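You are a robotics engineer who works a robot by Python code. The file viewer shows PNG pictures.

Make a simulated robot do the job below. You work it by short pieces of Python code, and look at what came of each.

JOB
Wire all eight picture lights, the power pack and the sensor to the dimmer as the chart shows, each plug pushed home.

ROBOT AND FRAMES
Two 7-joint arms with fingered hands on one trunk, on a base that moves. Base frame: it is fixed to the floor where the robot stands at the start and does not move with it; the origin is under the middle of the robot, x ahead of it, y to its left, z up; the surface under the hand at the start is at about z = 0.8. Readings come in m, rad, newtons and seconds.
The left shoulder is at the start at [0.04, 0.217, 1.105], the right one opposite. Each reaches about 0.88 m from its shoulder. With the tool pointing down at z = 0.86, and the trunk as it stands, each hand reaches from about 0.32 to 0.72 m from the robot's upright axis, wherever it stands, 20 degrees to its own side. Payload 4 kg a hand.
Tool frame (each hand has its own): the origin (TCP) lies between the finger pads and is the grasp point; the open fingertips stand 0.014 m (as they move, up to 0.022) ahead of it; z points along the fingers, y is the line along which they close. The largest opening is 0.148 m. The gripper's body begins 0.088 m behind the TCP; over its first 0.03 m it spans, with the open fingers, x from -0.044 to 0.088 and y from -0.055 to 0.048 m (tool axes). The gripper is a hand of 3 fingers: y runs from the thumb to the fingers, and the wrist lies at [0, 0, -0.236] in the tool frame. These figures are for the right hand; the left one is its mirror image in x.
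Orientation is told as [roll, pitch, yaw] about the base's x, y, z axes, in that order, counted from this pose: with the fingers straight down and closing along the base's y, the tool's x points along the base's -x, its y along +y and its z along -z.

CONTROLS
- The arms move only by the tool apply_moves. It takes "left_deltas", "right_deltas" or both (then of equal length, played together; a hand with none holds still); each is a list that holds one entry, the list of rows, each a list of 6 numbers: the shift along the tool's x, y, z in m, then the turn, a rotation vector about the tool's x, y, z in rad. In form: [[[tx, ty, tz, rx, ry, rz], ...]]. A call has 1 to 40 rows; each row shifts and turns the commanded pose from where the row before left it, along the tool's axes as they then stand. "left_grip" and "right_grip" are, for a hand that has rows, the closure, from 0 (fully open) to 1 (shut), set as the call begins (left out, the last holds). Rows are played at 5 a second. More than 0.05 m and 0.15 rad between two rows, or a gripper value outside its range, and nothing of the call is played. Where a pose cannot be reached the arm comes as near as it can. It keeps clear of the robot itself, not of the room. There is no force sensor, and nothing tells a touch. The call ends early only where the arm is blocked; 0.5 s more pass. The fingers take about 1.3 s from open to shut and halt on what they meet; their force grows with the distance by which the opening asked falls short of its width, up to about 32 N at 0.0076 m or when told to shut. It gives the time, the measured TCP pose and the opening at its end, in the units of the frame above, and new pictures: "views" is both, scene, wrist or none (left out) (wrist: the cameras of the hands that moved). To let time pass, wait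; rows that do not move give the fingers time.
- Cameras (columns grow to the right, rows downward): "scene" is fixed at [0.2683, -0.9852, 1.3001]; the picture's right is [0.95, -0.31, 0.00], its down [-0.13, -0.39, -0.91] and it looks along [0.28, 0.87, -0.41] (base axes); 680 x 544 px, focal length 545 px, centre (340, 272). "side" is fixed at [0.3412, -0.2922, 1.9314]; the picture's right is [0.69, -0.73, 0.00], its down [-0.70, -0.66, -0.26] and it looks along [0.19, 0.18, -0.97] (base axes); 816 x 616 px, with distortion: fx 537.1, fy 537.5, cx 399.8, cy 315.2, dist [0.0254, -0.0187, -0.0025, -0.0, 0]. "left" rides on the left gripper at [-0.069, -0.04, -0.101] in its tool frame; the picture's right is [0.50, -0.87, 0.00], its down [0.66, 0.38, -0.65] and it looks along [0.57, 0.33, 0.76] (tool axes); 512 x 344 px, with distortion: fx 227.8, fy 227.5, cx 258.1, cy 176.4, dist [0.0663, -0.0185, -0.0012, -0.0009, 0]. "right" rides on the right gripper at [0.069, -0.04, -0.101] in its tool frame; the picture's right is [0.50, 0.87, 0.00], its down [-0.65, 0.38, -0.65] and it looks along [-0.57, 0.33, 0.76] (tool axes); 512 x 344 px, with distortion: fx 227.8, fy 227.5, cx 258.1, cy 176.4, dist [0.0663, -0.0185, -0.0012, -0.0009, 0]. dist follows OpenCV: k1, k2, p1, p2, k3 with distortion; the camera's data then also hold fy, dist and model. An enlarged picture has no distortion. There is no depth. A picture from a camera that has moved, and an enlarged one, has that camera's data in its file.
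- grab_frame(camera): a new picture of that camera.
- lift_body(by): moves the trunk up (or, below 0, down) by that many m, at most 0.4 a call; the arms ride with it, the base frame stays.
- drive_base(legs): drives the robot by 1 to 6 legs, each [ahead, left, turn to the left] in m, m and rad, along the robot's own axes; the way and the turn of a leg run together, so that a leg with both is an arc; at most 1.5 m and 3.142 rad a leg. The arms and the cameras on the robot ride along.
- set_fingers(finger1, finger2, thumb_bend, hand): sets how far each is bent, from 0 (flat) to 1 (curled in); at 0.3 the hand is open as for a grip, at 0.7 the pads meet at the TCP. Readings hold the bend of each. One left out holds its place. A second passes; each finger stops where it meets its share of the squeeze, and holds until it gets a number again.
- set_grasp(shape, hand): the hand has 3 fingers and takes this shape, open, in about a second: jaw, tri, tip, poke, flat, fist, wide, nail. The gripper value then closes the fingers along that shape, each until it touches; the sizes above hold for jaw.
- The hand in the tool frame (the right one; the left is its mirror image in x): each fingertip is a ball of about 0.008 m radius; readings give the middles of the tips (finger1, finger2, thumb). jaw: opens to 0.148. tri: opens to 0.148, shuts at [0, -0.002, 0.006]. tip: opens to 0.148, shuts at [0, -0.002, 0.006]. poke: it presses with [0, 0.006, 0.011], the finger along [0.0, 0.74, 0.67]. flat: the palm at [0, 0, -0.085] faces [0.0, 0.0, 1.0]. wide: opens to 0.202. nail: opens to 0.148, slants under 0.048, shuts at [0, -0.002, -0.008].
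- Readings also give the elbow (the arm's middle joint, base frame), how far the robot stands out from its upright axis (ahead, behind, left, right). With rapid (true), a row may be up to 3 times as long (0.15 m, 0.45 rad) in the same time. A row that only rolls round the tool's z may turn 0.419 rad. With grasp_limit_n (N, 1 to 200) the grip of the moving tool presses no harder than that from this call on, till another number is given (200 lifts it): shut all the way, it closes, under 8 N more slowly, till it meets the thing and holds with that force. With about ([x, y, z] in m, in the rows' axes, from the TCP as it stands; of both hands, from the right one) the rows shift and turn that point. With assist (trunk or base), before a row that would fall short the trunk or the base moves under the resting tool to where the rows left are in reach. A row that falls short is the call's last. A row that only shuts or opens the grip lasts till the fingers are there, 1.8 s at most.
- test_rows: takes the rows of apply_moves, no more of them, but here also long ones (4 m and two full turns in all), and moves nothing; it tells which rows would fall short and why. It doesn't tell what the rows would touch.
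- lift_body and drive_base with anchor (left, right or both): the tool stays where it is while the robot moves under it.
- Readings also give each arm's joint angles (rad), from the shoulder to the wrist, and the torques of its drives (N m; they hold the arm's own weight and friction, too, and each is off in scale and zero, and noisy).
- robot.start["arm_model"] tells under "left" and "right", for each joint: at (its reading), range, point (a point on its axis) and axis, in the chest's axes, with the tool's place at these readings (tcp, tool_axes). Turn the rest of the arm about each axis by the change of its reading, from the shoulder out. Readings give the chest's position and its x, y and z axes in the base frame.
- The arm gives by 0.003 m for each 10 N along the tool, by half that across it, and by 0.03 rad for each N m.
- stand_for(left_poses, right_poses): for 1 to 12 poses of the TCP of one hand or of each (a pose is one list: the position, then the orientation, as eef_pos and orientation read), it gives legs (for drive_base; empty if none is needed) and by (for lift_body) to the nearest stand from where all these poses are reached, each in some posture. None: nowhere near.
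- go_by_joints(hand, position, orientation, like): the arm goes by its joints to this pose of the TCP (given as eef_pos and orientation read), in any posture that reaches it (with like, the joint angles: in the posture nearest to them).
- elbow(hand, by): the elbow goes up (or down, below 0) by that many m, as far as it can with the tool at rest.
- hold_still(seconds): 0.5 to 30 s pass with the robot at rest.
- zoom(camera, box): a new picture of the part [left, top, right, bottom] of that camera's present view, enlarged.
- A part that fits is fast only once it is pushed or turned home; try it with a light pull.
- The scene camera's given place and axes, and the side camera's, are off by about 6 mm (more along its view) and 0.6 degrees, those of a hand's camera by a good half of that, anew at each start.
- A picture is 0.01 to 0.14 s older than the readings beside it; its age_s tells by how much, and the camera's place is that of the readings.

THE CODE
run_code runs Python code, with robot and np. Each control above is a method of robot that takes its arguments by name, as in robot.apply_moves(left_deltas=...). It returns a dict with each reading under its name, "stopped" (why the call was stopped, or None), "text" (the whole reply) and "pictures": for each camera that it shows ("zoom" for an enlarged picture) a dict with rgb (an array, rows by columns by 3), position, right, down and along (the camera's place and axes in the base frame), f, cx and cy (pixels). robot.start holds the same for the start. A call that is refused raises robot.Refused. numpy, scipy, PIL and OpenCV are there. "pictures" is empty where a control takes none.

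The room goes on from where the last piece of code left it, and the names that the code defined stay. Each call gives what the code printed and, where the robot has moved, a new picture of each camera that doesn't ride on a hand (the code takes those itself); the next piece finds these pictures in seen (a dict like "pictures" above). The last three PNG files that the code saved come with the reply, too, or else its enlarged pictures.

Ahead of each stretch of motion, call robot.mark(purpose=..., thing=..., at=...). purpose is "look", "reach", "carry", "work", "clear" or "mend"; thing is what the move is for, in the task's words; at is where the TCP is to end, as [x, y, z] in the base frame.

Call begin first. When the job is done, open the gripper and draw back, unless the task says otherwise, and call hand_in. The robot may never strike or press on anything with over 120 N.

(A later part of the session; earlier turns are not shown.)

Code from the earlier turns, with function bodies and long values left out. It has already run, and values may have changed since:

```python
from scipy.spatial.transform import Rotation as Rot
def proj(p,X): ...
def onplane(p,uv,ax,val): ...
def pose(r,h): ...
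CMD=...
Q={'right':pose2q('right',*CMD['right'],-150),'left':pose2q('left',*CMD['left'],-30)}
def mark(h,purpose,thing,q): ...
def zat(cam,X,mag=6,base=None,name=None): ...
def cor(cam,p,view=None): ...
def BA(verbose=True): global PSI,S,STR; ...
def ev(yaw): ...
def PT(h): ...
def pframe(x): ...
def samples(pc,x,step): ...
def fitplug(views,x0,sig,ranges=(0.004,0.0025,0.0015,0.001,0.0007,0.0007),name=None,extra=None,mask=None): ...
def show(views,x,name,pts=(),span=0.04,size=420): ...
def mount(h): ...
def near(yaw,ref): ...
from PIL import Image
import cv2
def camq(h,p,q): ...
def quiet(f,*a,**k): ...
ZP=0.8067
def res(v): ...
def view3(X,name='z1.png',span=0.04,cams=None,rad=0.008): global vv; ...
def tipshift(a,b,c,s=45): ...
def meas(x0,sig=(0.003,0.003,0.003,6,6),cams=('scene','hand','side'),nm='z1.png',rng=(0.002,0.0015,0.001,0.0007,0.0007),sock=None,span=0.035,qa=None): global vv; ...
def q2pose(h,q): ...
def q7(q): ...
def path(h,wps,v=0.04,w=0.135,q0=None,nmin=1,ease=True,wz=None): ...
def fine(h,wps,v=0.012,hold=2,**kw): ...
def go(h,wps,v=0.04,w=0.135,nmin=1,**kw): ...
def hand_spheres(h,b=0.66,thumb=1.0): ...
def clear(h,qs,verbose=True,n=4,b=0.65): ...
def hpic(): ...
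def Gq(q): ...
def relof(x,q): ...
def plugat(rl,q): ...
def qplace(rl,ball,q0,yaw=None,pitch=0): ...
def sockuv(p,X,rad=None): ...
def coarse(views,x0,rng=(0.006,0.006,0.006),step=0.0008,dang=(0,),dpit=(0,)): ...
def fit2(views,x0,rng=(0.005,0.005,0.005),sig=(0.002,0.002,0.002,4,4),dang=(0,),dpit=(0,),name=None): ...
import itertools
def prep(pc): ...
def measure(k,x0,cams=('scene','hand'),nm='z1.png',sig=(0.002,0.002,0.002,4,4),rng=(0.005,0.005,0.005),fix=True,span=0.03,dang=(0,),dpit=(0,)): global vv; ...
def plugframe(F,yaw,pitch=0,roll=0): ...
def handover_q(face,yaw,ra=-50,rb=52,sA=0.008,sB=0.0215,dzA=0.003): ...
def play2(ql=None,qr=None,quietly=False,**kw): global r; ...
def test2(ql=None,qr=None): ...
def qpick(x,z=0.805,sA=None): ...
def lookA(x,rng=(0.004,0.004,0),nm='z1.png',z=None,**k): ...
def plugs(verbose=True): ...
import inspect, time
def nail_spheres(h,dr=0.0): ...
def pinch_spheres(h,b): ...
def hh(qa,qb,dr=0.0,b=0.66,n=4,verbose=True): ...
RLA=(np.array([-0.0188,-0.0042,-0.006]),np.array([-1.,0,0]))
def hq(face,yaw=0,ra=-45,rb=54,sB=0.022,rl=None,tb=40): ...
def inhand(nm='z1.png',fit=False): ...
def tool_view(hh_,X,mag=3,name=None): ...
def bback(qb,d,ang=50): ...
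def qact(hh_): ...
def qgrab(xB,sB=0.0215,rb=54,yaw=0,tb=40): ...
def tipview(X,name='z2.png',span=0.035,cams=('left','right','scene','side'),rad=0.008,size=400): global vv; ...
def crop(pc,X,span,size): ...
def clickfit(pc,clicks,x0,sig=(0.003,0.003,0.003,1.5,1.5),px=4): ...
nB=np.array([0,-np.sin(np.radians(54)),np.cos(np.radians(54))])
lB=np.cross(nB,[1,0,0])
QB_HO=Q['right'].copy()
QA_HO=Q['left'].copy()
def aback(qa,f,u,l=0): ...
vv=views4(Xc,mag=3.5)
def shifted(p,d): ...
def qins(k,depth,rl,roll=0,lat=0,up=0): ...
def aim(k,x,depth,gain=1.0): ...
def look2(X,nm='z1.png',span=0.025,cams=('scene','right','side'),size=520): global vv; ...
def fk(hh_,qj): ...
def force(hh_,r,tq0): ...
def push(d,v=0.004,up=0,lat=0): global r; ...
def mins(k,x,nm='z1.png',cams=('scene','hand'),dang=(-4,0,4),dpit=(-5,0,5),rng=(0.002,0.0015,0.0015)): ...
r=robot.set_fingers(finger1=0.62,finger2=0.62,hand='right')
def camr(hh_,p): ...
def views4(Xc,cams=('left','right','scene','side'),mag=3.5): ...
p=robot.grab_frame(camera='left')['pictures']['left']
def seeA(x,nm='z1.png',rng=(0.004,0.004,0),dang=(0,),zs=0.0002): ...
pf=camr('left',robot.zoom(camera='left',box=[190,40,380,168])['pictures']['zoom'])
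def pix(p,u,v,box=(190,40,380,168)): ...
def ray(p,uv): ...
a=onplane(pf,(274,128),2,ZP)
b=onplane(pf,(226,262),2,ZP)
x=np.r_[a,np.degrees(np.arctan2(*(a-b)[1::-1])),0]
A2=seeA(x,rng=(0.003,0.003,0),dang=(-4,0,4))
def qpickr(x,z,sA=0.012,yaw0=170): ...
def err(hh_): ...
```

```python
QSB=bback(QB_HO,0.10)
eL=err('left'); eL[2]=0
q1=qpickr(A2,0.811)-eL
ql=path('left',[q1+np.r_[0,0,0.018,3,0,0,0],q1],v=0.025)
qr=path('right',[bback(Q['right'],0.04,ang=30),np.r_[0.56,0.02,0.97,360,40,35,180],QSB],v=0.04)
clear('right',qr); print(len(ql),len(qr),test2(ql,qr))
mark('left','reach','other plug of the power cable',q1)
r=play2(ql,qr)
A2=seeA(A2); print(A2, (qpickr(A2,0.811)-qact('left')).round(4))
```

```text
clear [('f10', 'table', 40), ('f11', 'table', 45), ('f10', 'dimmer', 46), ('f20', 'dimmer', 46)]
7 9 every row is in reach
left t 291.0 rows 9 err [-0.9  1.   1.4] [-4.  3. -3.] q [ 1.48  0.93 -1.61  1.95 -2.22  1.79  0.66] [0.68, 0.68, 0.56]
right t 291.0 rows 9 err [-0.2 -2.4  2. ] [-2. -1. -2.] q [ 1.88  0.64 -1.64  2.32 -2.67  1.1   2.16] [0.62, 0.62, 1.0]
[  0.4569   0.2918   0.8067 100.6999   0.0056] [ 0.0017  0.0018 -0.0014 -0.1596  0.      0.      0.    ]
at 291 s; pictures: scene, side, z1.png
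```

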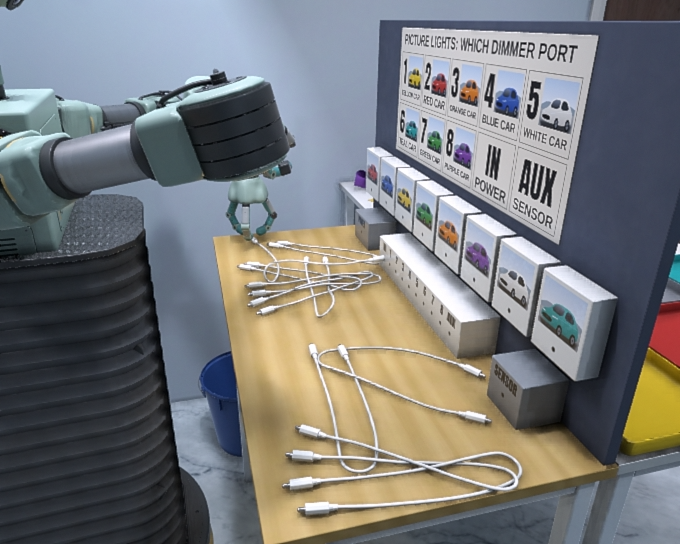

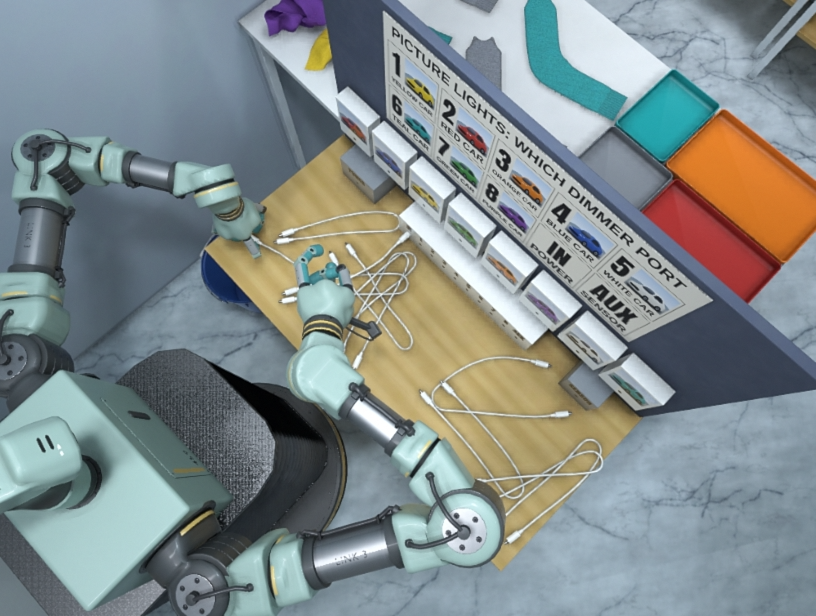

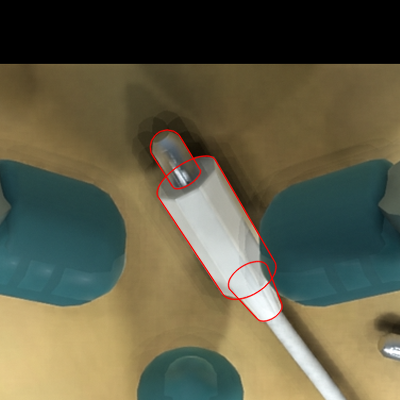

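```python
def downA(x,z=0.7926,sA=0.012):
    global r
    tq=np.array(r['left_joint torques']); e=err('left'); e[2]=0
    q=qpickr(x,z,sA,Q['left'][3])-e; qm=q.copy(); qm[2]=z+0.006
    r=play2([qm,q+[0,0,0.002,0,0,0,0],q],None,quietly=True); print('err',(err('left')[:3]*1000).round(1),'F',force('left',r,tq),'tcp z',r['left_eef_pos'][2])
    y=seeA(x); rl_=relof_('left',y); print('ball in tool',(rl_[0]*1000).round(1),rl_[1].round(3)); return y
def relof_(hh_,x):
    P_,R_=pose(r,hh_); o,G=pframe(x); return R_.T@(x[:3]-P_),R_.T@G[:,0]
A2=downA(A2)
```

```text
err [-0.9  2.2  1.6] F [ 0.5 -0.5 -1.5] tcp z 0.8002
ball in tool [-19.   -4.   -6.6] [-1.    -0.002 -0.006]
at 292 s; pictures: scene, side, z1.png
```

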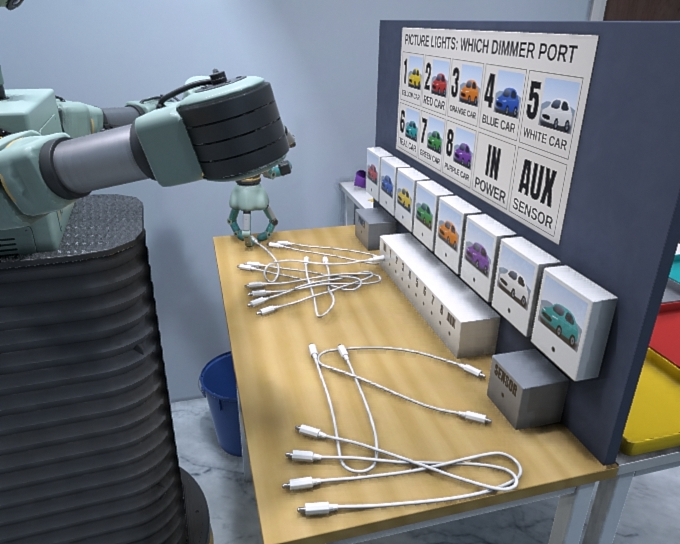

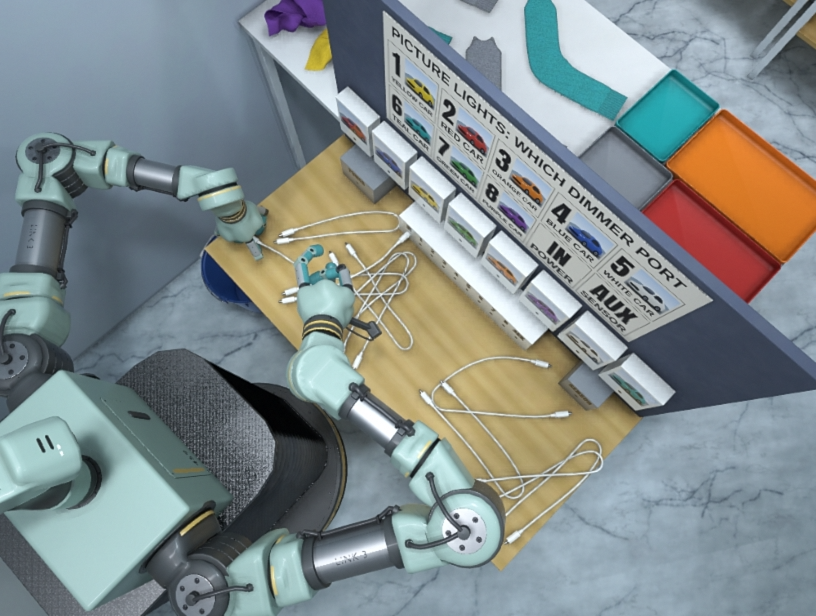

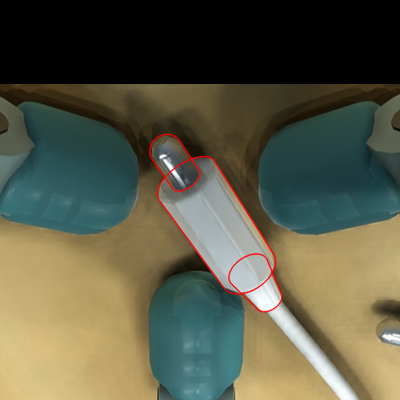

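```python
def seeheld(nm='z1.png',x0=None):
    """plug in the left nails: fit in the reading frame, returns (x, rel)"""
    P_,R_=pose(r,'left'); rl0=RLA if x0 is None else x0
    a=R_@rl0[1]; x=np.r_[P_+R_@rl0[0],np.degrees(np.arctan2(a[1],a[0])),-np.degrees(np.arcsin(a[2]))]
    p=camr('left',zat('left',x[:3]-0.017*a,3.5))
    # work in a level frame tied to the tool: x along -tool x, z along -tool z
    T=R_@np.diag([-1,1,-1.]); o=dict(p); o['position']=T.T@(p['position']-P_)
    for k in ('right','down','along'): o[k]=T.T@p[k]
    xt=np.r_[rl0[0]*[-1,1,-1],0,0]
    y=quiet(fit2,[o],xt,(0.004,0.0015,0),(0.003,0.001,0.0007,8,3),dang=(-10,-5,0,5,10)); show([o],y,nm,span=0.032,size=400)
    rl_=(y[:3]*[-1,1,-1],pframe(y)[1][:,0]*[-1,1,-1]); print('held: ball',(rl_[0]*1000).round(1),'yaw %.1f pitch %.1f'%(y[3],y[4]),r['left_fingertips']); return rl_
def closeA():
    global r
    q=Q['left'].copy(); r=play2([q],None,quietly=True,left_grip=1.0,grasp_limit_n=5); print(r['time_s'],r['left_fingertips'])
    r=play2([q+[0,0,0.008*i,0,0,0,0] for i in (1,2,3)],None,quietly=True); return seeheld()
RLA=(np.array([-0.0185,-0.004,-0.0058]),np.array([-1.,0,0]))
rlA=closeA()
```

```text
293.3 [[-0.0116, 0.0076, -0.0088], [0.0114, 0.0064, -0.0108], [0.0001, -0.0156, -0.0089]]
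held: ball [-15.8  -2.9  -5.8] yaw 5.0 pitch -0.7 [[-0.0116, 0.0076, -0.0088], [0.0114, 0.0064, -0.0108], [-0.0004, -0.0149, -0.009]]
at 294 s; pictures: scene, side, z1.png
```

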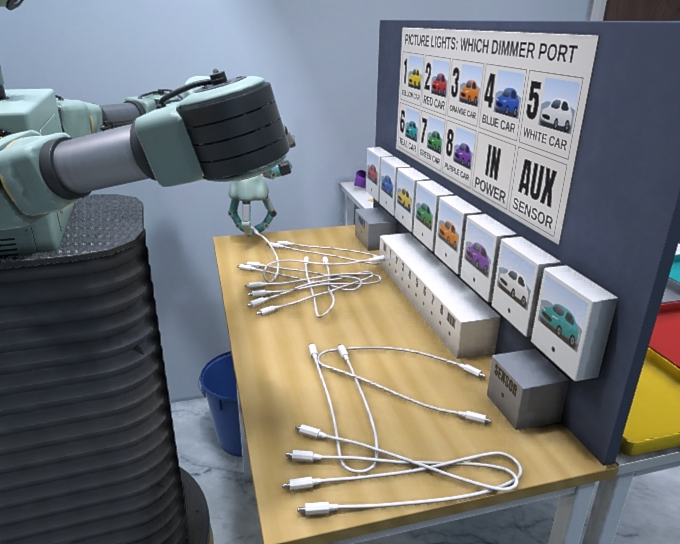

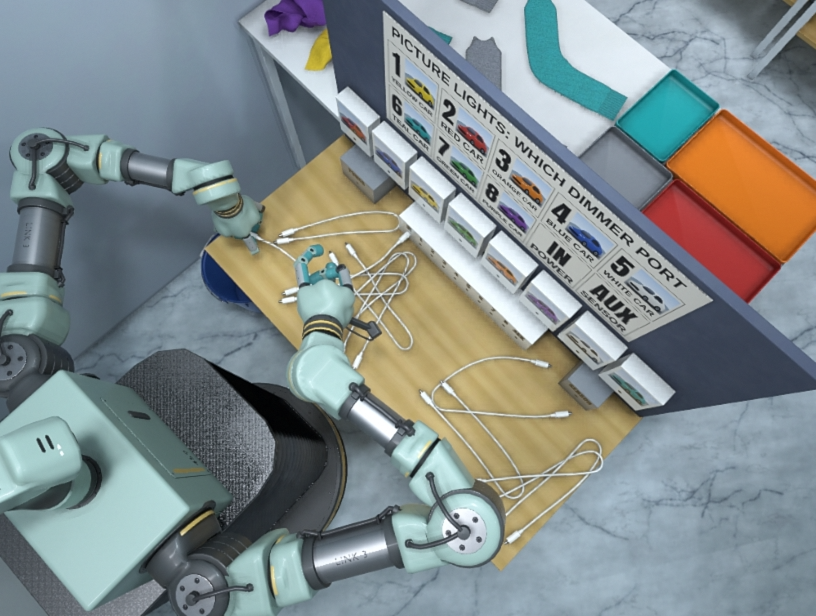

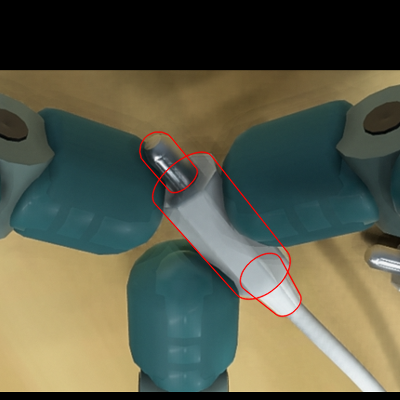

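```python
mark('left','carry','plug for the power pack to the right hand',QA_HO)
q=Q['left']
ql=path('left',[q+np.r_[0.005,-0.012,0.06,-4,0,0,0],np.r_[0.53,0.18,0.99,140,-22,0,0],QA_HO],v=0.03,w=0.12)
hh(ql,[Q['right']]*len(ql),b=0.62)
r=play2(ql,None); rlA=seeheld(x0=rlA)
```

```text
[]
left t 298.7 rows 19 err [0.  0.5 2.5] [ 7. -2. -1.] q [ 1.57  0.61 -1.28  1.34 -1.52  1.57 -1.3 ] [0.72, 0.73, 0.59]
held: ball [-13.5  -0.1  -5.8] yaw 10.7 pitch -0.0 [[-0.0124, 0.0067, -0.0095], [0.0105, 0.0064, -0.0089], [0.0007, -0.0158, -0.0095]]
at 299 s; pictures: scene, side, z1.png
```

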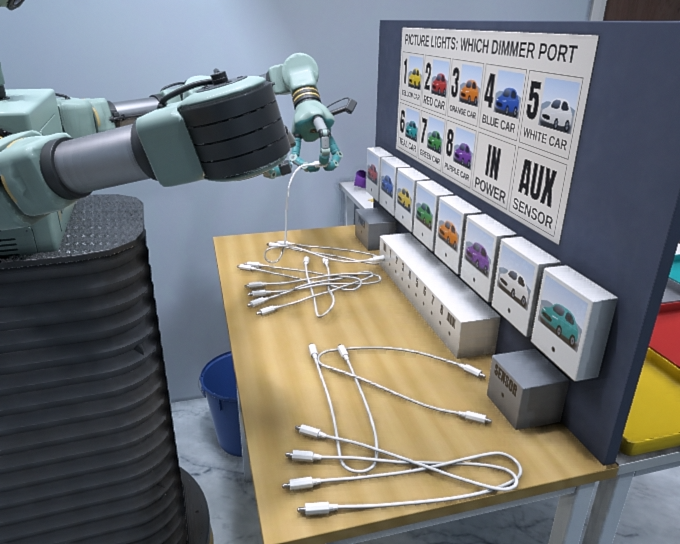

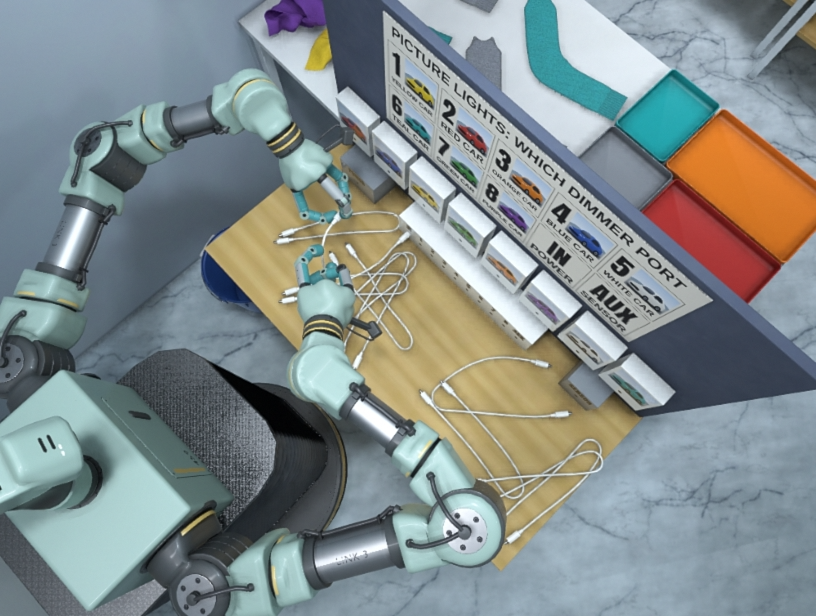

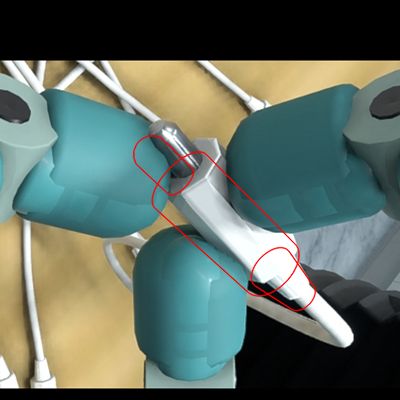

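```python
from scipy.optimize import minimize
from scipy.ndimage import map_coordinates
def plugness(p,cam):
    f=cv2.GaussianBlur(p['rgb'].astype(np.float32),(0,0),0.8); R_,G_,B_=f[...,0],f[...,1],f[...,2]; L=(R_+G_+B_)/3+8
    sg=lambda t:1/(1+np.exp(-np.clip(t,-20,20)))
    teal=(G_-R_)/L; warm=(R_-B_)/L
    lo={'left':-0.15,'right':-0.12,'scene':-0.17,'side':-0.16}[cam]
    return sg((0.115-teal)/0.02)*sg((0.42-warm)/0.04)*sg((warm-lo)/0.02)*sg((L-62)/6)
def regionfit(vs,cams,x0,sig=(0.002,0.002,0.002,6,6),rng=0.004,angs=(-8,0,8),w=None,prior=None):
    x0=np.array(x0,float); sig=np.array(sig); data=[]
    for p,c in zip(vs,cams):
        o,G=pframe(x0); sc=p['f']/((o-p['position'])@p['along']); Pm=cv2.GaussianBlur(plugness(p,c),(0,0),0.0003*sc); data.append((p,sc,Pm))
    def prepare(x):
        out=[]
        for p,sc,Pm in data:
            ss=samples(p,x,max(2,0.001*sc)); out.append((np.array([s[1] for s in ss]),np.array([s[3] for s in ss]),np.array([0.6 if s[0]=='pin' else 1. for s in ss])))
        return out
    def score(X,pre):
        X=np.atleast_2d(X); G=Rot.from_euler('ZY',X[:,3:5],degrees=True).as_matrix(); tot=0
        for vi,((p,sc,Pm),(L,N,ww)) in enumerate(zip(data,pre)):
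            D=X[:,None,:3]+np.einsum('kij,nj->kni',G,L)-p['position']; z=D@p['along']; u=p['cx']+p['f']*(D@p['right'])/z; v=p['cy']+p['f']*(D@p['down'])/z
            g=lambda t:map_coordinates(Pm,[v+t*sc*N[:,1],u+t*sc*N[:,0]],order=1,mode='nearest')
            tot=tot+(1 if w is None else w[vi])*((g(-0.0005)*0.8+g(-0.0015)*0.2-g(0.0005)*1.0-g(0.0013)*0.6)*ww).sum(1)
        return tot-0.5*(((X-x0)/sig)**2).sum(1)*1.0-(0 if prior is None else prior(X))
    pre=prepare(x0); g=np.arange(-rng,rng+1e-9,0.001); T=np.array(list(itertools.product(g,g,g))); C=[]
    o,G=pframe(x0); c=o-0.02*G[:,0]
    for da in angs:
        for dp in angs:
            x=x0+[0,0,0,da,dp]; x[:3]=c+0.02*pframe(x)[1][:,0]; C.append(x+np.c_[T,np.zeros((len(T),2))])
    C=np.vstack(C); s=score(C,pre); best=None; U=np.array([0.001]*3+[3,3])
    for i in np.argsort(-s)[:3]:
        x=C[i]; pre=prepare(x); o_=minimize(lambda t:-score(x+t*U,pre)[0],np.zeros(5),method='Nelder-Mead',options=dict(initial_simplex=np.vstack([np.zeros(5),np.eye(5)*0.7]),xatol=0.05,fatol=0.02))
        if best is None or o_.fun<best[0]: best=(o_.fun,x+o_.x*U)
    return best[1],-best[0]
OFF={'right':np.zeros(3),'left':np.array([-0.0003,-0.0013,0.0003]),'scene':np.array([0.0037,-0.0013,0.0005]),'side':np.array([0.0037,-0.0013,0.0005])}
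def seeHO(x0=None,cams=('left','right','scene','side'),nm='z1.png',size=380):
    global vv
    if x0 is None:
        P_,R_=pose(r,'left'); a=R_@np.array([-1,0.1,0])/1.005; x0=np.r_[P_+R_@np.array([-0.017,-0.002,-0.005])+OFF['left'],np.degrees(np.arctan2(a[1],a[0])),-np.degrees(np.arcsin(a[2]))]
    vv=[shifted(p,OFF[c]) for p,c in zip(views4(x0[:3]-0.018*pframe(x0)[1][:,0],cams),cams)]
    x,s=regionfit(vv,cams,x0); show(vv,x,nm,span=0.03,size=size)
    y=x.copy(); y[:3]-=OFF['left']; a=relof_('left',y); print('plug',x.round(4),'score',round(s),'in left',(a[0]*1000).round(1),a[1].round(2)); return x
t0=time.time(); xB=seeHO(); print(time.time()-t0)
Image.fromarray(np.hstack([crop(dict(p,rgb=(np.dstack([plugness(p,c)]*3)*255).astype(np.uint8)),xB[:3]-0.012*ev(0),0.03,300)['rgb'] for p,c in zip(vv,('left','right','scene','side'))])).save('z2.png')
```

```text
plug [0.5972 0.0794 1.0303 5.2368 0.4194] score 37 in left [-16.2  -3.2  -6.2] [-1.    0.07 -0.06]
10.257537364959717
at 299 s; pictures: z1.png, z2.png
```

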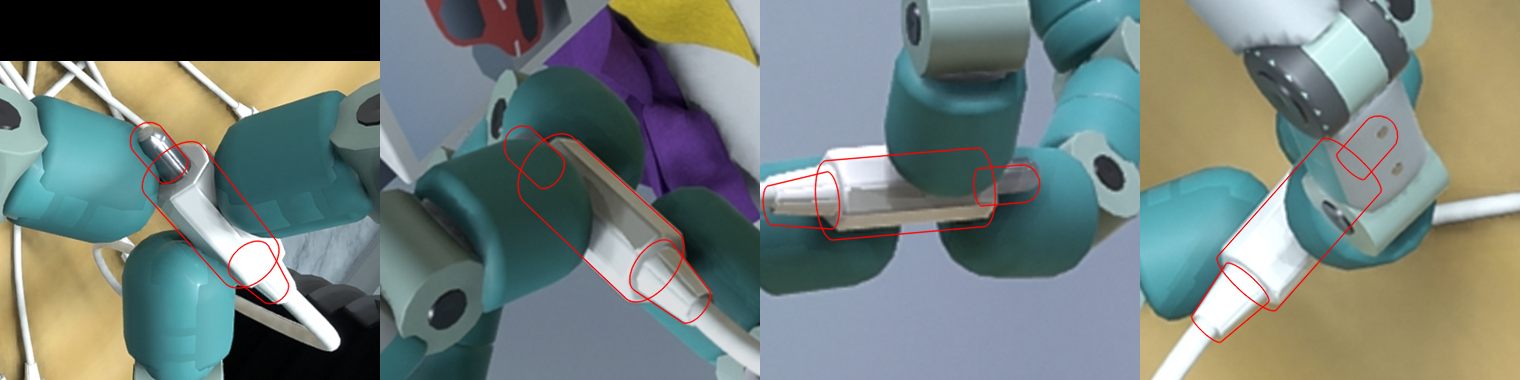

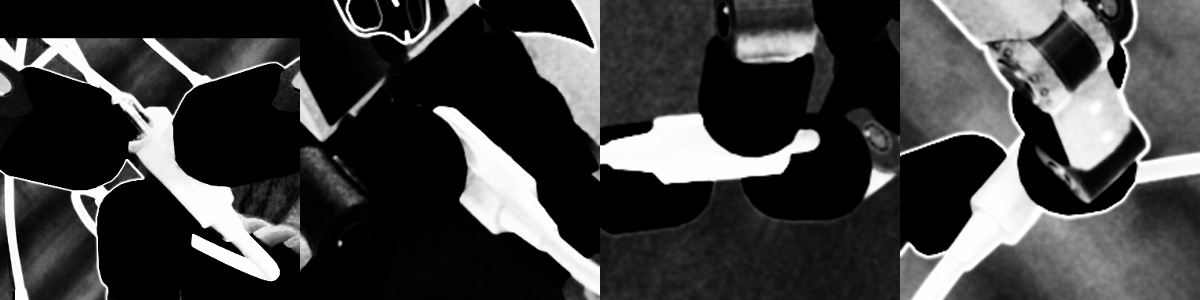

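```python
def plugness(p,cam):
    f=cv2.GaussianBlur(p['rgb'].astype(np.float32),(0,0),0.6); R_,G_,B_=f[...,0],f[...,1],f[...,2]; L=(R_+G_+B_)/3+8
    sg=lambda t:1/(1+np.exp(-np.clip(t,-20,20)))
    teal=(G_-R_)/L; warm=(R_-B_)/L
    lo={'left':-0.15,'right':-0.12,'scene':-0.15,'side':-0.16}[cam]; hi={'left':0.33,'right':0.4,'scene':0.36,'side':0.27}[cam]
    P=sg((0.115-teal)/0.02)*sg((hi-warm)/0.03)*sg((warm-lo)/0.02)*sg((L-62)/6)
    return cv2.morphologyEx(P,cv2.MORPH_OPEN,np.ones((4,4),np.uint8))
def qgrab2(x,sB=0.0225,dn=-0.001):
    o,G=pframe(x); return np.r_[o-(0.0068+sB)*G[:,0]+dn*nB,360,40,54,180]
qb=qgrab2(xB); print(qb,qact('right'))
mark('right','reach','plug in the left hand',qb)
eB=np.array([0.0003,0.0002,0.0027,0,0,0,0])
qs=path('right',[bback(qb,0.03)-eB,qb-eB],v=0.02); r=play2(None,np.vstack([qs,qs[-1:]]),grasp_limit_n=16)
def relB(x):
    o,G=pframe(x); P_,R_=pose(r,'right'); d=P_+R_@PT('right')-o; n=nB-(nB@G[:,0])*G[:,0]; n/=np.linalg.norm(n)
    v=np.array([-d@G[:,0]-0.0068,d@n,d@np.cross(n,G[:,0])]); print('pinch point: sB, n, lateral mm',(v*1000).round(1)); return v
xB=seeHO(xB,cams=('left','right','side')); relB(xB)
```

```text
[  0.568    0.0776   1.0299 360.      40.      54.     180.    ] [  0.4955   0.0233   1.0672 360.      40.      54.     180.    ]
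right t 300.5 rows 7 err [-0.2 -2.2  2.4] [ 4. -1. -0.] q [ 1.76  0.47 -1.68  2.02 -2.7   0.96  2.12] [0.62, 0.62, 1.0]
plug [0.5966 0.0802 1.0296 5.3509 1.1146] score 72 in left [-15.   -3.8  -6.4] [-1.    0.08 -0.05]
pinch point: sB, n, lateral mm [22.5  1.5 -1.8]
at 300 s; pictures: scene, side, z1.png
```

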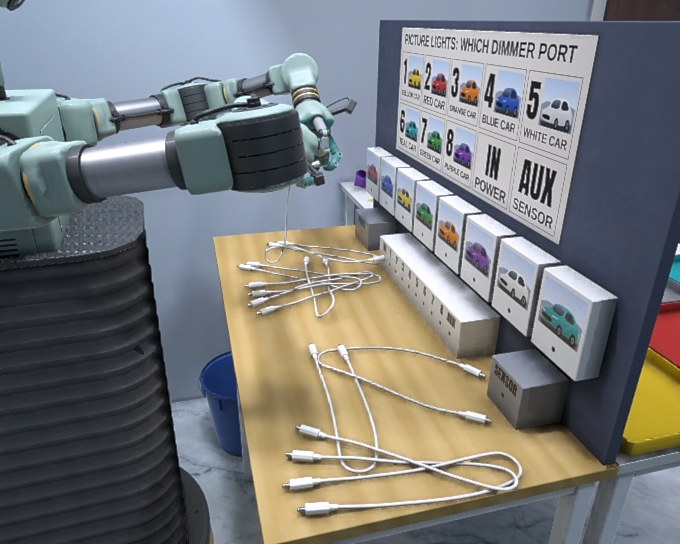

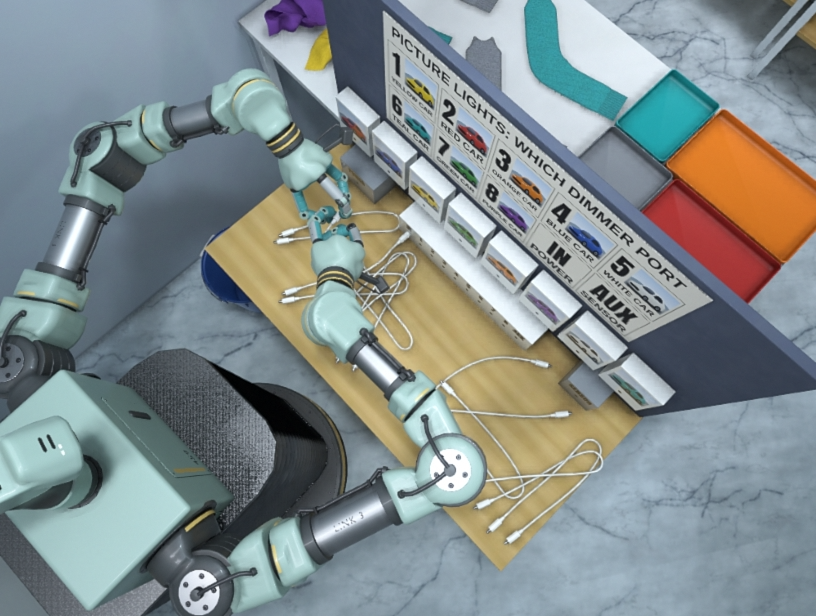

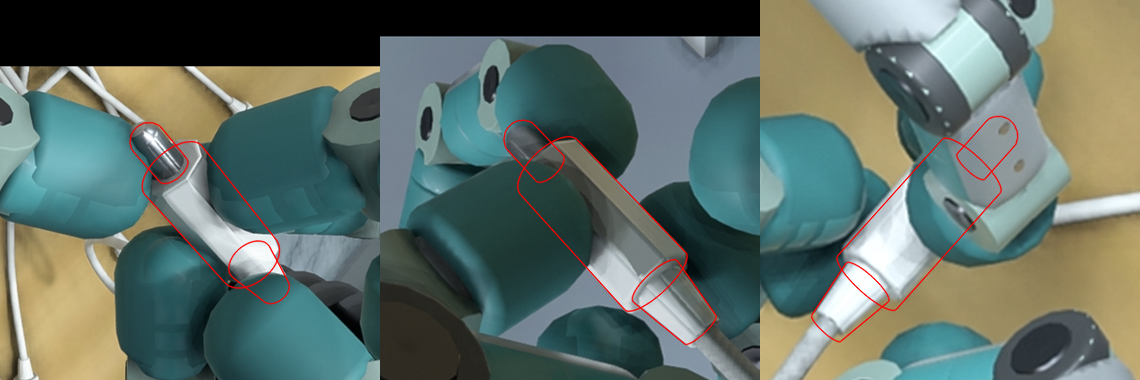

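```python
def centreB(x,sB=0.022,dn=-0.001):
    global r
    v=relB(x); d=np.array([v[0]-sB,0,0])+(dn-v[1])*nB-v[2]*lB
    q=Q['right'].copy(); q[:3]+=d; r=play2(None,[q,q],quietly=True); return relB(x)
centreB(xB)
r=robot.set_fingers(finger1=0.70,finger2=0.70,hand='right'); print(r['right_bend'],r['right_fingertips'][:2])
def hview(nm='z1.png',cams=('left','right','side'),X=None,size=380):
    global vv
    X=Q['right'][:3]+[0.006,0,0.002] if X is None else X
    vv=views4(X,cams); Image.fromarray(np.hstack([crop(p,X,0.03,size)['rgb'] for p in vv])).save(nm)
hview()
```

```text
pinch point: sB, n, lateral mm [22.5  1.5 -1.8]
pinch point: sB, n, lateral mm [21.1 -1.5  1.5]
[0.67, 0.65, 1.0] [[0.0113, 0.0049, 0.0073], [-0.0135, 0.0059, 0.0092]]
at 302 s; pictures: scene, side, z1.png
```

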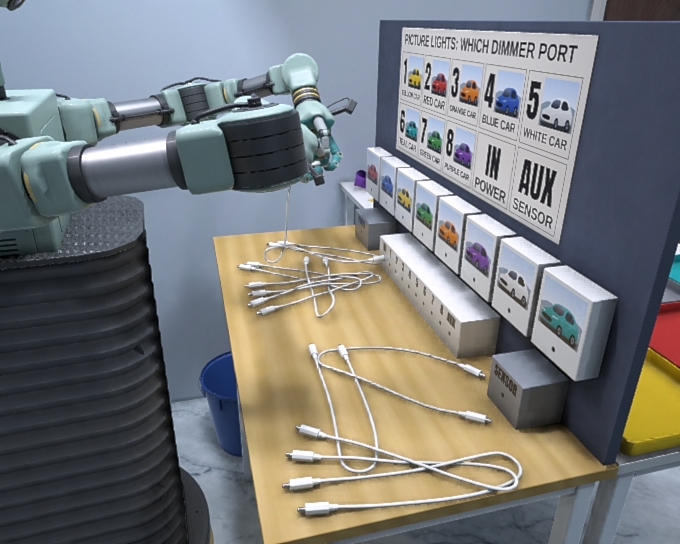

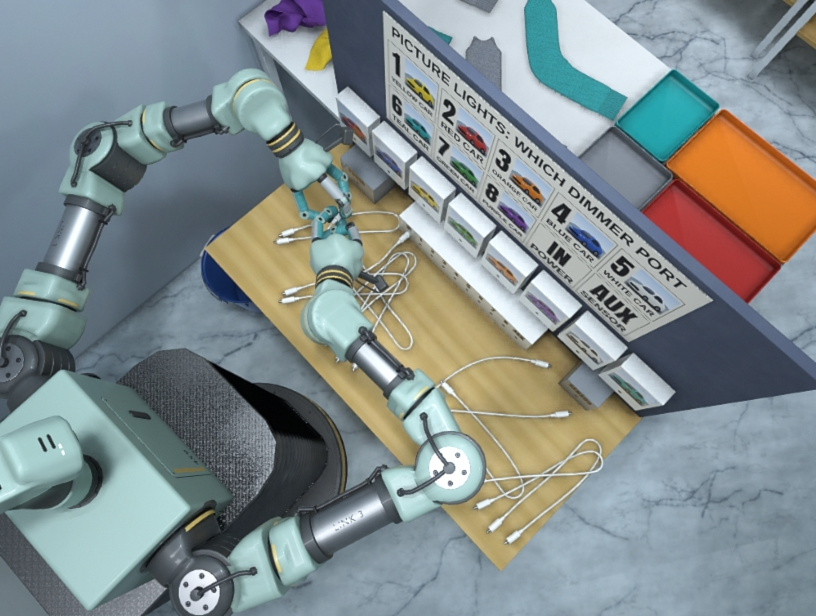

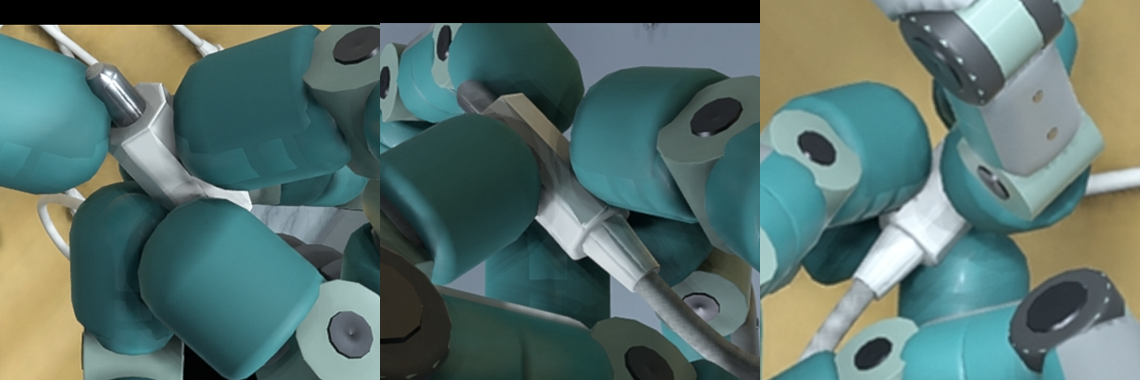

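```python
def releaseA():
    global r
    qa=Q['left'].copy(); wp=[aback(qa,0.018,0.001,0.001),aback(qa,0.032,0.015,0.001),aback(qa,0.035,0.05,0.0)]
    mark('left','clear','plug handed to the right hand',wp[-1])
    r=play2([qa],None,quietly=True,left_grip=0.81); r=play2(path('left',wp,v=0.016),None,quietly=True); print(r['time_s'],r['right_fingertips'][:2])
RLB=(np.array([-0.0002,-0.016,0.0235]),np.array([0.072,-0.7946,0.6029]))
def xof(rl_,P_,R_):
    a=R_@rl_[1]; return np.r_[P_+R_@rl_[0],np.degrees(np.arctan2(a[1],a[0])),-np.degrees(np.arcsin(a[2]))]
def seeB(nm='z1.png',size=380,cams=('right','scene','side')):
    global vv
    x0=xof(RLB,*pose(r,'right'))
    vv=[shifted(p,OFF[c]) for p,c in zip(views4(x0[:3]-0.018*pframe(x0)[1][:,0],cams),cams)]
    x,s=regionfit(vv,cams,x0,sig=(0.003,0.003,0.003,8,8),angs=(-10,0,10)); x=quiet(fitplug,vv,x,(0.001,0.001,0.001,3,3),ranges=(0.0007,0.0006)); show(vv,x,nm,span=0.03,size=size)
    a=relof_('right',x); print('score',round(s),'in pinch',(a[0]*1000).round(1),a[1].round(3),'tilt',round(np.degrees(np.arctan2(a[1][2],-a[1][1])),1)); return a
releaseA(); rl=seeB()
```

```text
305.1 [[0.0095, 0.0045, 0.0057], [-0.014, 0.0063, 0.0093]]
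score 81 in pinch [ -1.6 -18.5  25.8] [ 0.032 -0.75   0.661] tilt 41.4
at 305 s; pictures: scene, side, z1.png
```

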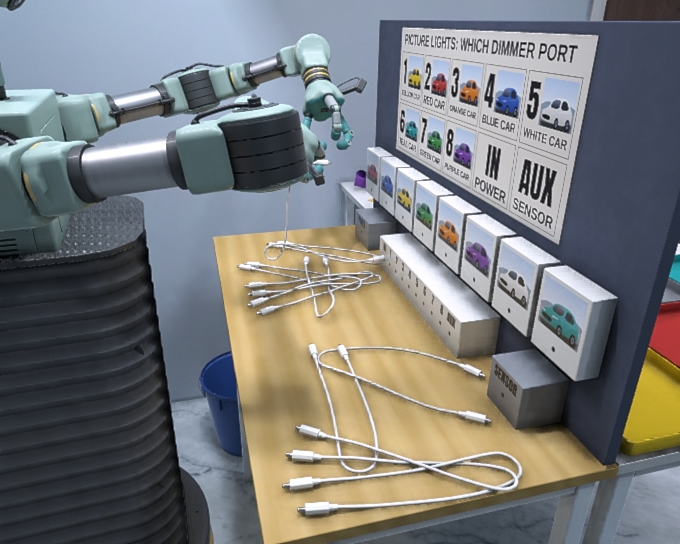

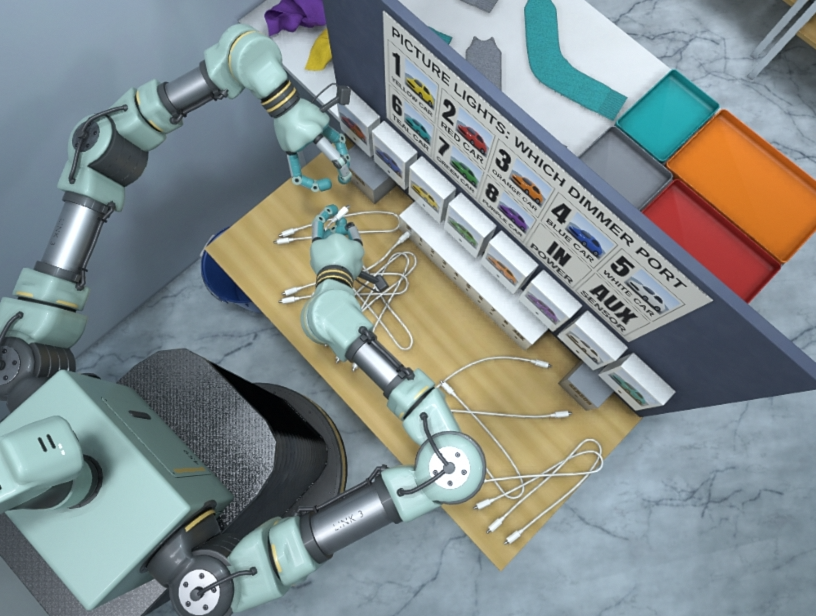

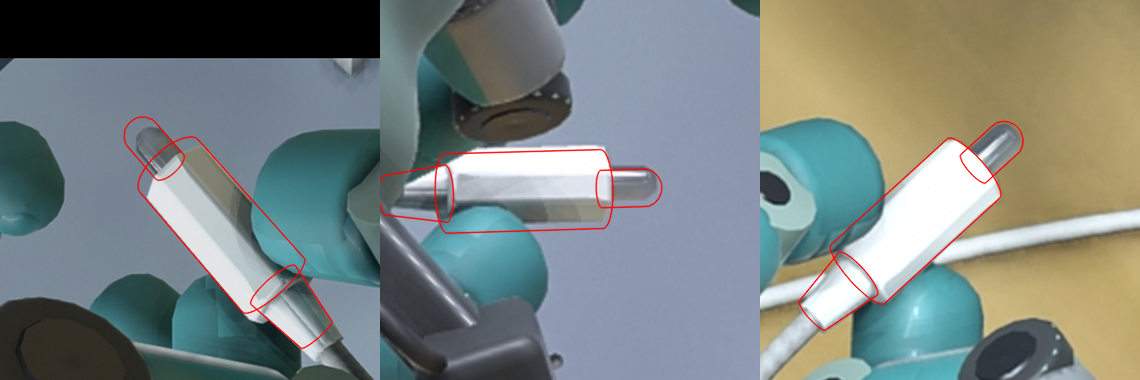

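```python
def seeB(nm='z1.png',size=380,cams=('right','scene','side')):
    global vv
    x0=xof(RLB,*pose(r,'right'))
    vv=[shifted(p,OFF[c]) for p,c in zip(views4(x0[:3]-0.018*pframe(x0)[1][:,0],cams),cams)]
    x,s=regionfit(vv,cams,x0,sig=(0.003,0.003,0.003,8,8),angs=(-10,0,10)); xw_=quiet(fitplug,vv[1:],x,(0.001,0.001,0.001,3,3),ranges=(0.0007,0.0006))
    x,s2=regionfit(vv[:1],cams[:1],xw_,sig=(0.0012,0.0012,0.0012,1,1),rng=0.003,angs=(0,))
    ims=[]
    for p,y in zip(vv,(x,xw_,xw_)): show([p],y,nm,span=0.03,size=size); ims.append(np.array(Image.open(nm).convert('RGB')))
    Image.fromarray(np.hstack(ims)).save(nm)
    a=relof_('right',x); print('score',round(s),round(s2),'in pinch',(a[0]*1000).round(1),a[1].round(3),'tilt',round(np.degrees(np.arctan2(a[1][2],-a[1][1])),1)); return a
rl=seeB()
EB=np.array([-0.0024,0.0021,0.0023,0,0,0,0])
for ro in (0,10,20,30):
    q=qins('power',0.0068,rl,ro); clear('right',[q],n=3)
    qs=path('right',[qins('power',-0.075,rl,30,lat=-0.04,up=0.085),qins('power',-0.028,rl,ro,up=0.008),qins('power',-0.01,rl,ro),q]); print(ro,test2(None,qs)[:200])
```

```text
score 81 49 in pinch [ -1.6 -16.6  24.5] [ 0.033 -0.745  0.666] tilt 41.8
clear [('thumbk', 'power', 21), ('f10', 'table', 21), ('f20', 'table', 21)]
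0 right hand would fall short: row 10 (row 10: joint 2, 5 at its end (1 is at the shoulder); short by 0.017 m and 0.0 rad; no clear posture reaches the last pose from here; it does with the base 0.1 m a
clear [('f10', 'table', 17), ('thumbk', 'power', 20), ('f11', 'table', 22)]
10 every row is in reach
clear [('f10', 'table', 13), ('f11', 'table', 15), ('thumbk', 'power', 19)]
20 every row is in reach
clear [('f11', 'table', 7), ('f10', 'table', 7), ('thumbk', 'power', 18)]
30 every row is in reach
at 305 s; pictures: scene, side, z1.png
```

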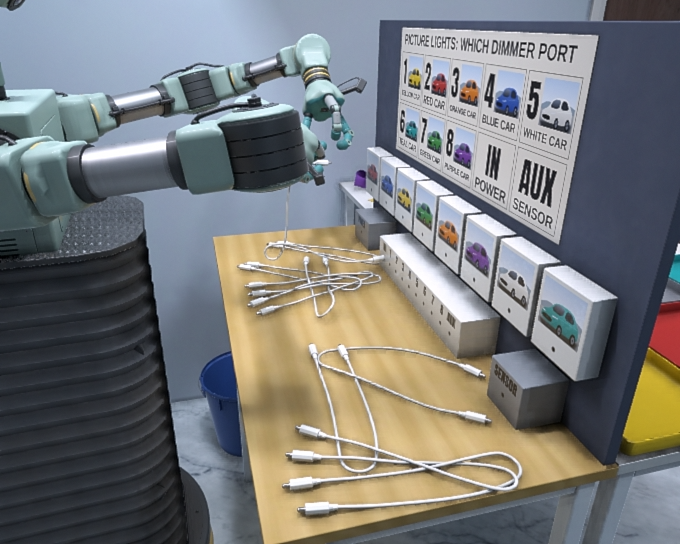

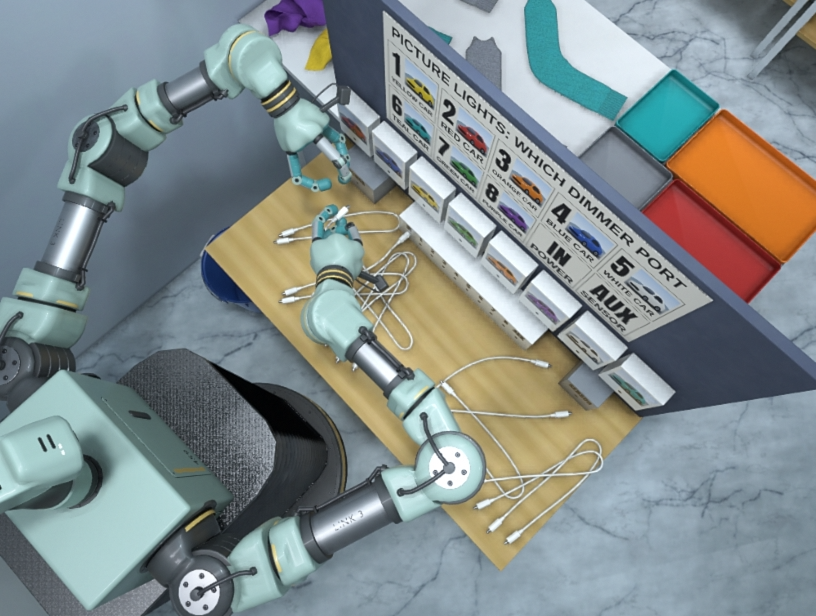

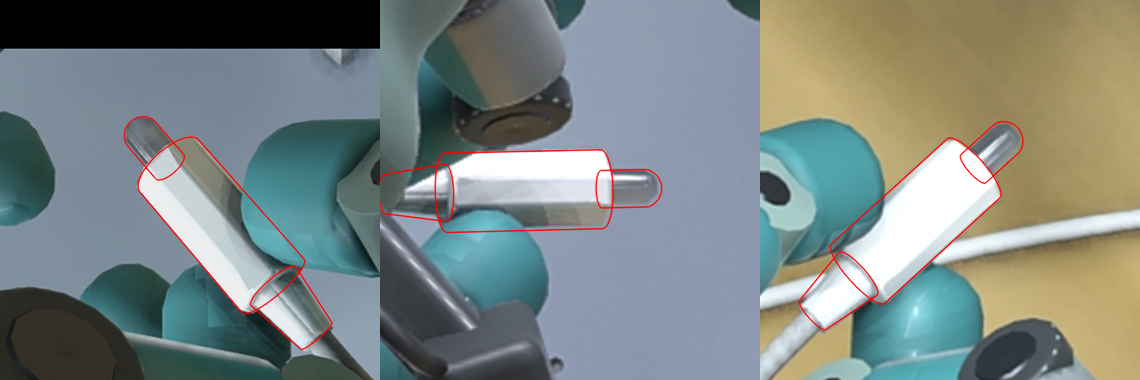

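```python
ql=path('left',[np.r_[0.57,0.25,1.06,130,-25,0,0],np.r_[0.44,0.33,0.96,215,0,0,0]],v=0.04,w=0.13)
qr=path('right',[qins('power',-0.085,rl,35,lat=-0.06,up=0.11),qins('power',-0.03,rl,15,up=0.009),qins('power',-0.013,rl,15)-EB],v=0.025,w=0.1,nmin=16)
qr=np.vstack([[Q['right']]*2,qr]); n=max(len(ql),len(qr)); pad=lambda v,n:np.vstack([v]+[v[-1:]]*(n-len(v)))
print(len(ql),len(qr)); hh(pad(ql,n)[1:],pad(qr,n)[1:],dr=0.006,b=0.67); clear('right',qr); print(test2(ql,qr)[:200])
mark('right','carry','plug to the power pack',qr[-1])
r=play2(ql,qr); print(r['right_fingertips'][:2])
SH={}
x=xof(rl,*q2pose('right',Q['right']+EB))
x=measure('power',x,cams=('scene','hand'),dang=(-5,0,5),dpit=(-5,0,5))
```

```text
19 18
[]
clear [('f10', 'table', 12), ('f11', 'table', 16), ('f20', 'table', 24), ('thumb', 'table', 34)]
every row is in reach
left t 309.4 rows 19 err [0.4 2.1 1.8] [ 0.  3. -3.] q [ 1.81  1.06 -1.56  1.9  -2.14  2.15  0.72] [0.68, 0.68, 0.55]
right t 309.4 rows 19 err [ 2.1 -1.4  2.2] [-1. -1. -1.] q [ 1.59 -0.26 -2.02  1.01 -2.41  1.02  1.5 ] [0.69, 0.64, 1.0]
[[0.0078, 0.0046, 0.0063], [-0.0154, 0.0053, 0.01]]
scene shift [ 6.2 -0.9  2.3]; hand shift [-2.5  0.5 -0.6]; plug [0.6969 0.1894 0.8281] yaw -7.8 pitch -4.4 sd [0.6 1.3 1.2 2.8 2.7] n [(5, 0.71), (58, 0.16)]
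ball rel socket mm (depth,left,up) [-11.3   1.   -2.4] yaw err -4.8 pitch -4.4
at 309 s; pictures: scene, side, z1.png
```

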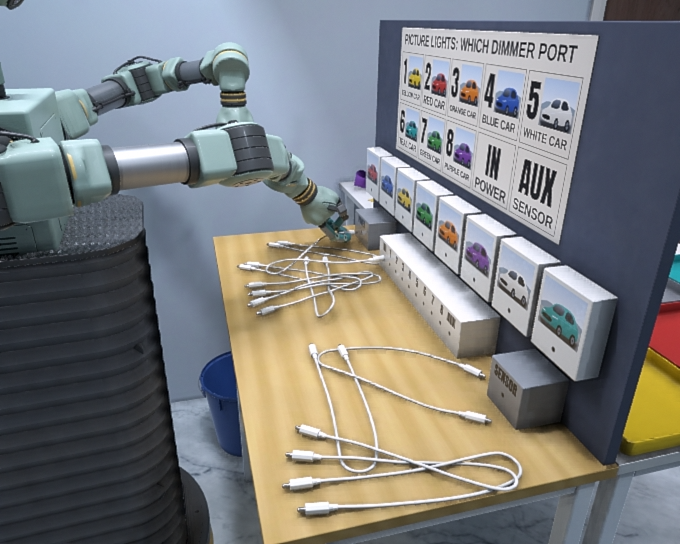

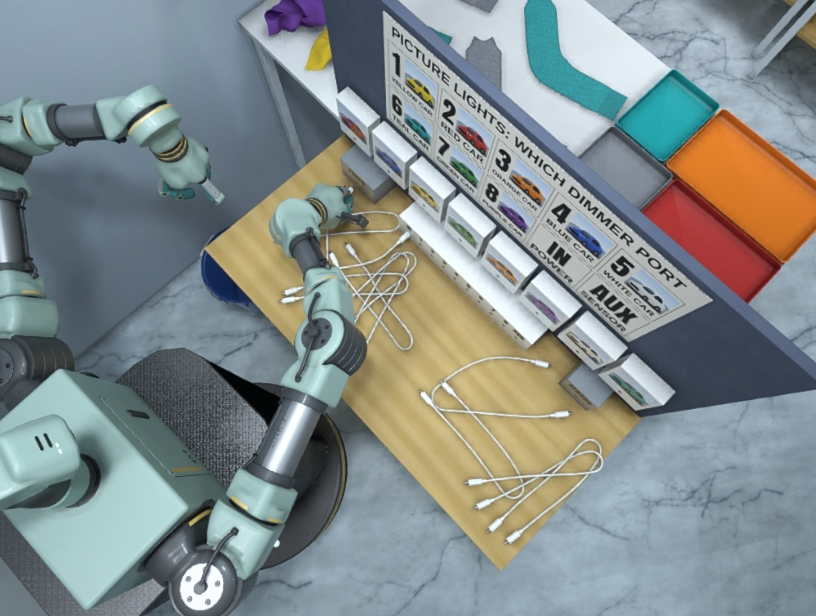

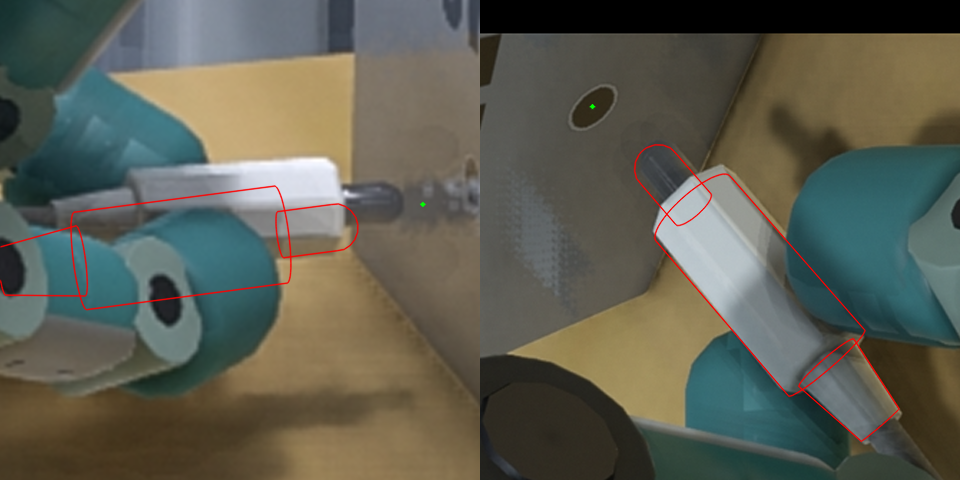

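```python
def msock(k,x0,cams=('scene','right'),nm='z1.png',fix=True,rng=(0.004,0.004,0.004),dang=(-5,0,5),dpit=(-5,0,5),size=420,span=0.028):
    global vv
    Xc=(x0[:3]-0.008*pframe(x0)[1][:,0]); vv=[]
    for c in cams:
        p=camq(c,zat(c,Xc,3.5),Q[c]+EB) if c=='right' else cor(c,zat(c,Xc,6))
        if fix:
            uv=sockuv(p,S[k]); SH[c]=np.zeros(3)
            if uv is not None:
                d=(S[k]-p['position'])@p['along']; e=(proj(p,S[k])-uv)*d/p['f']; s=e[0]*p['right']+e[1]*p['down']
                ok=np.linalg.norm(s)<(0.006 if c=='right' else 0.0015); print(c,'shift',np.round(s*1000,1),'' if ok else 'ignored',end='; ')
                if ok: SH[c]=s
        vv.append(shifted(p,SH.get(c,np.zeros(3))))
    x=quiet(fit2,vv,x0,rng,(0.002,0.002,0.002,4,4),dang,dpit); show(vv,x,nm,pts=[S[k]],span=span,size=size)
    print('ball (depth,left,up)',np.round(np.array([ev(PSI),ev(PSI+90),[0,0,1]])@(x[:3]-S[k])*1000,1),'yaw err',round(x[3]-PSI,1),'pitch',round(x[4],1))
    return x
x=msock('power',xof(rl,*q2pose('right',Q['right']+EB)),cams=('scene','right','side'))
```

```text
scene shift [ 6.2 -0.9  2.3] ignored; right shift [ 0.7 -1.2 -1.2] ; side shift [7.6 5.4 2.4] ignored; ball (depth,left,up) [-12.8  -1.3  -1.3] yaw err 4.1 pitch 5.2
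at 309 s; pictures: z1.png
```

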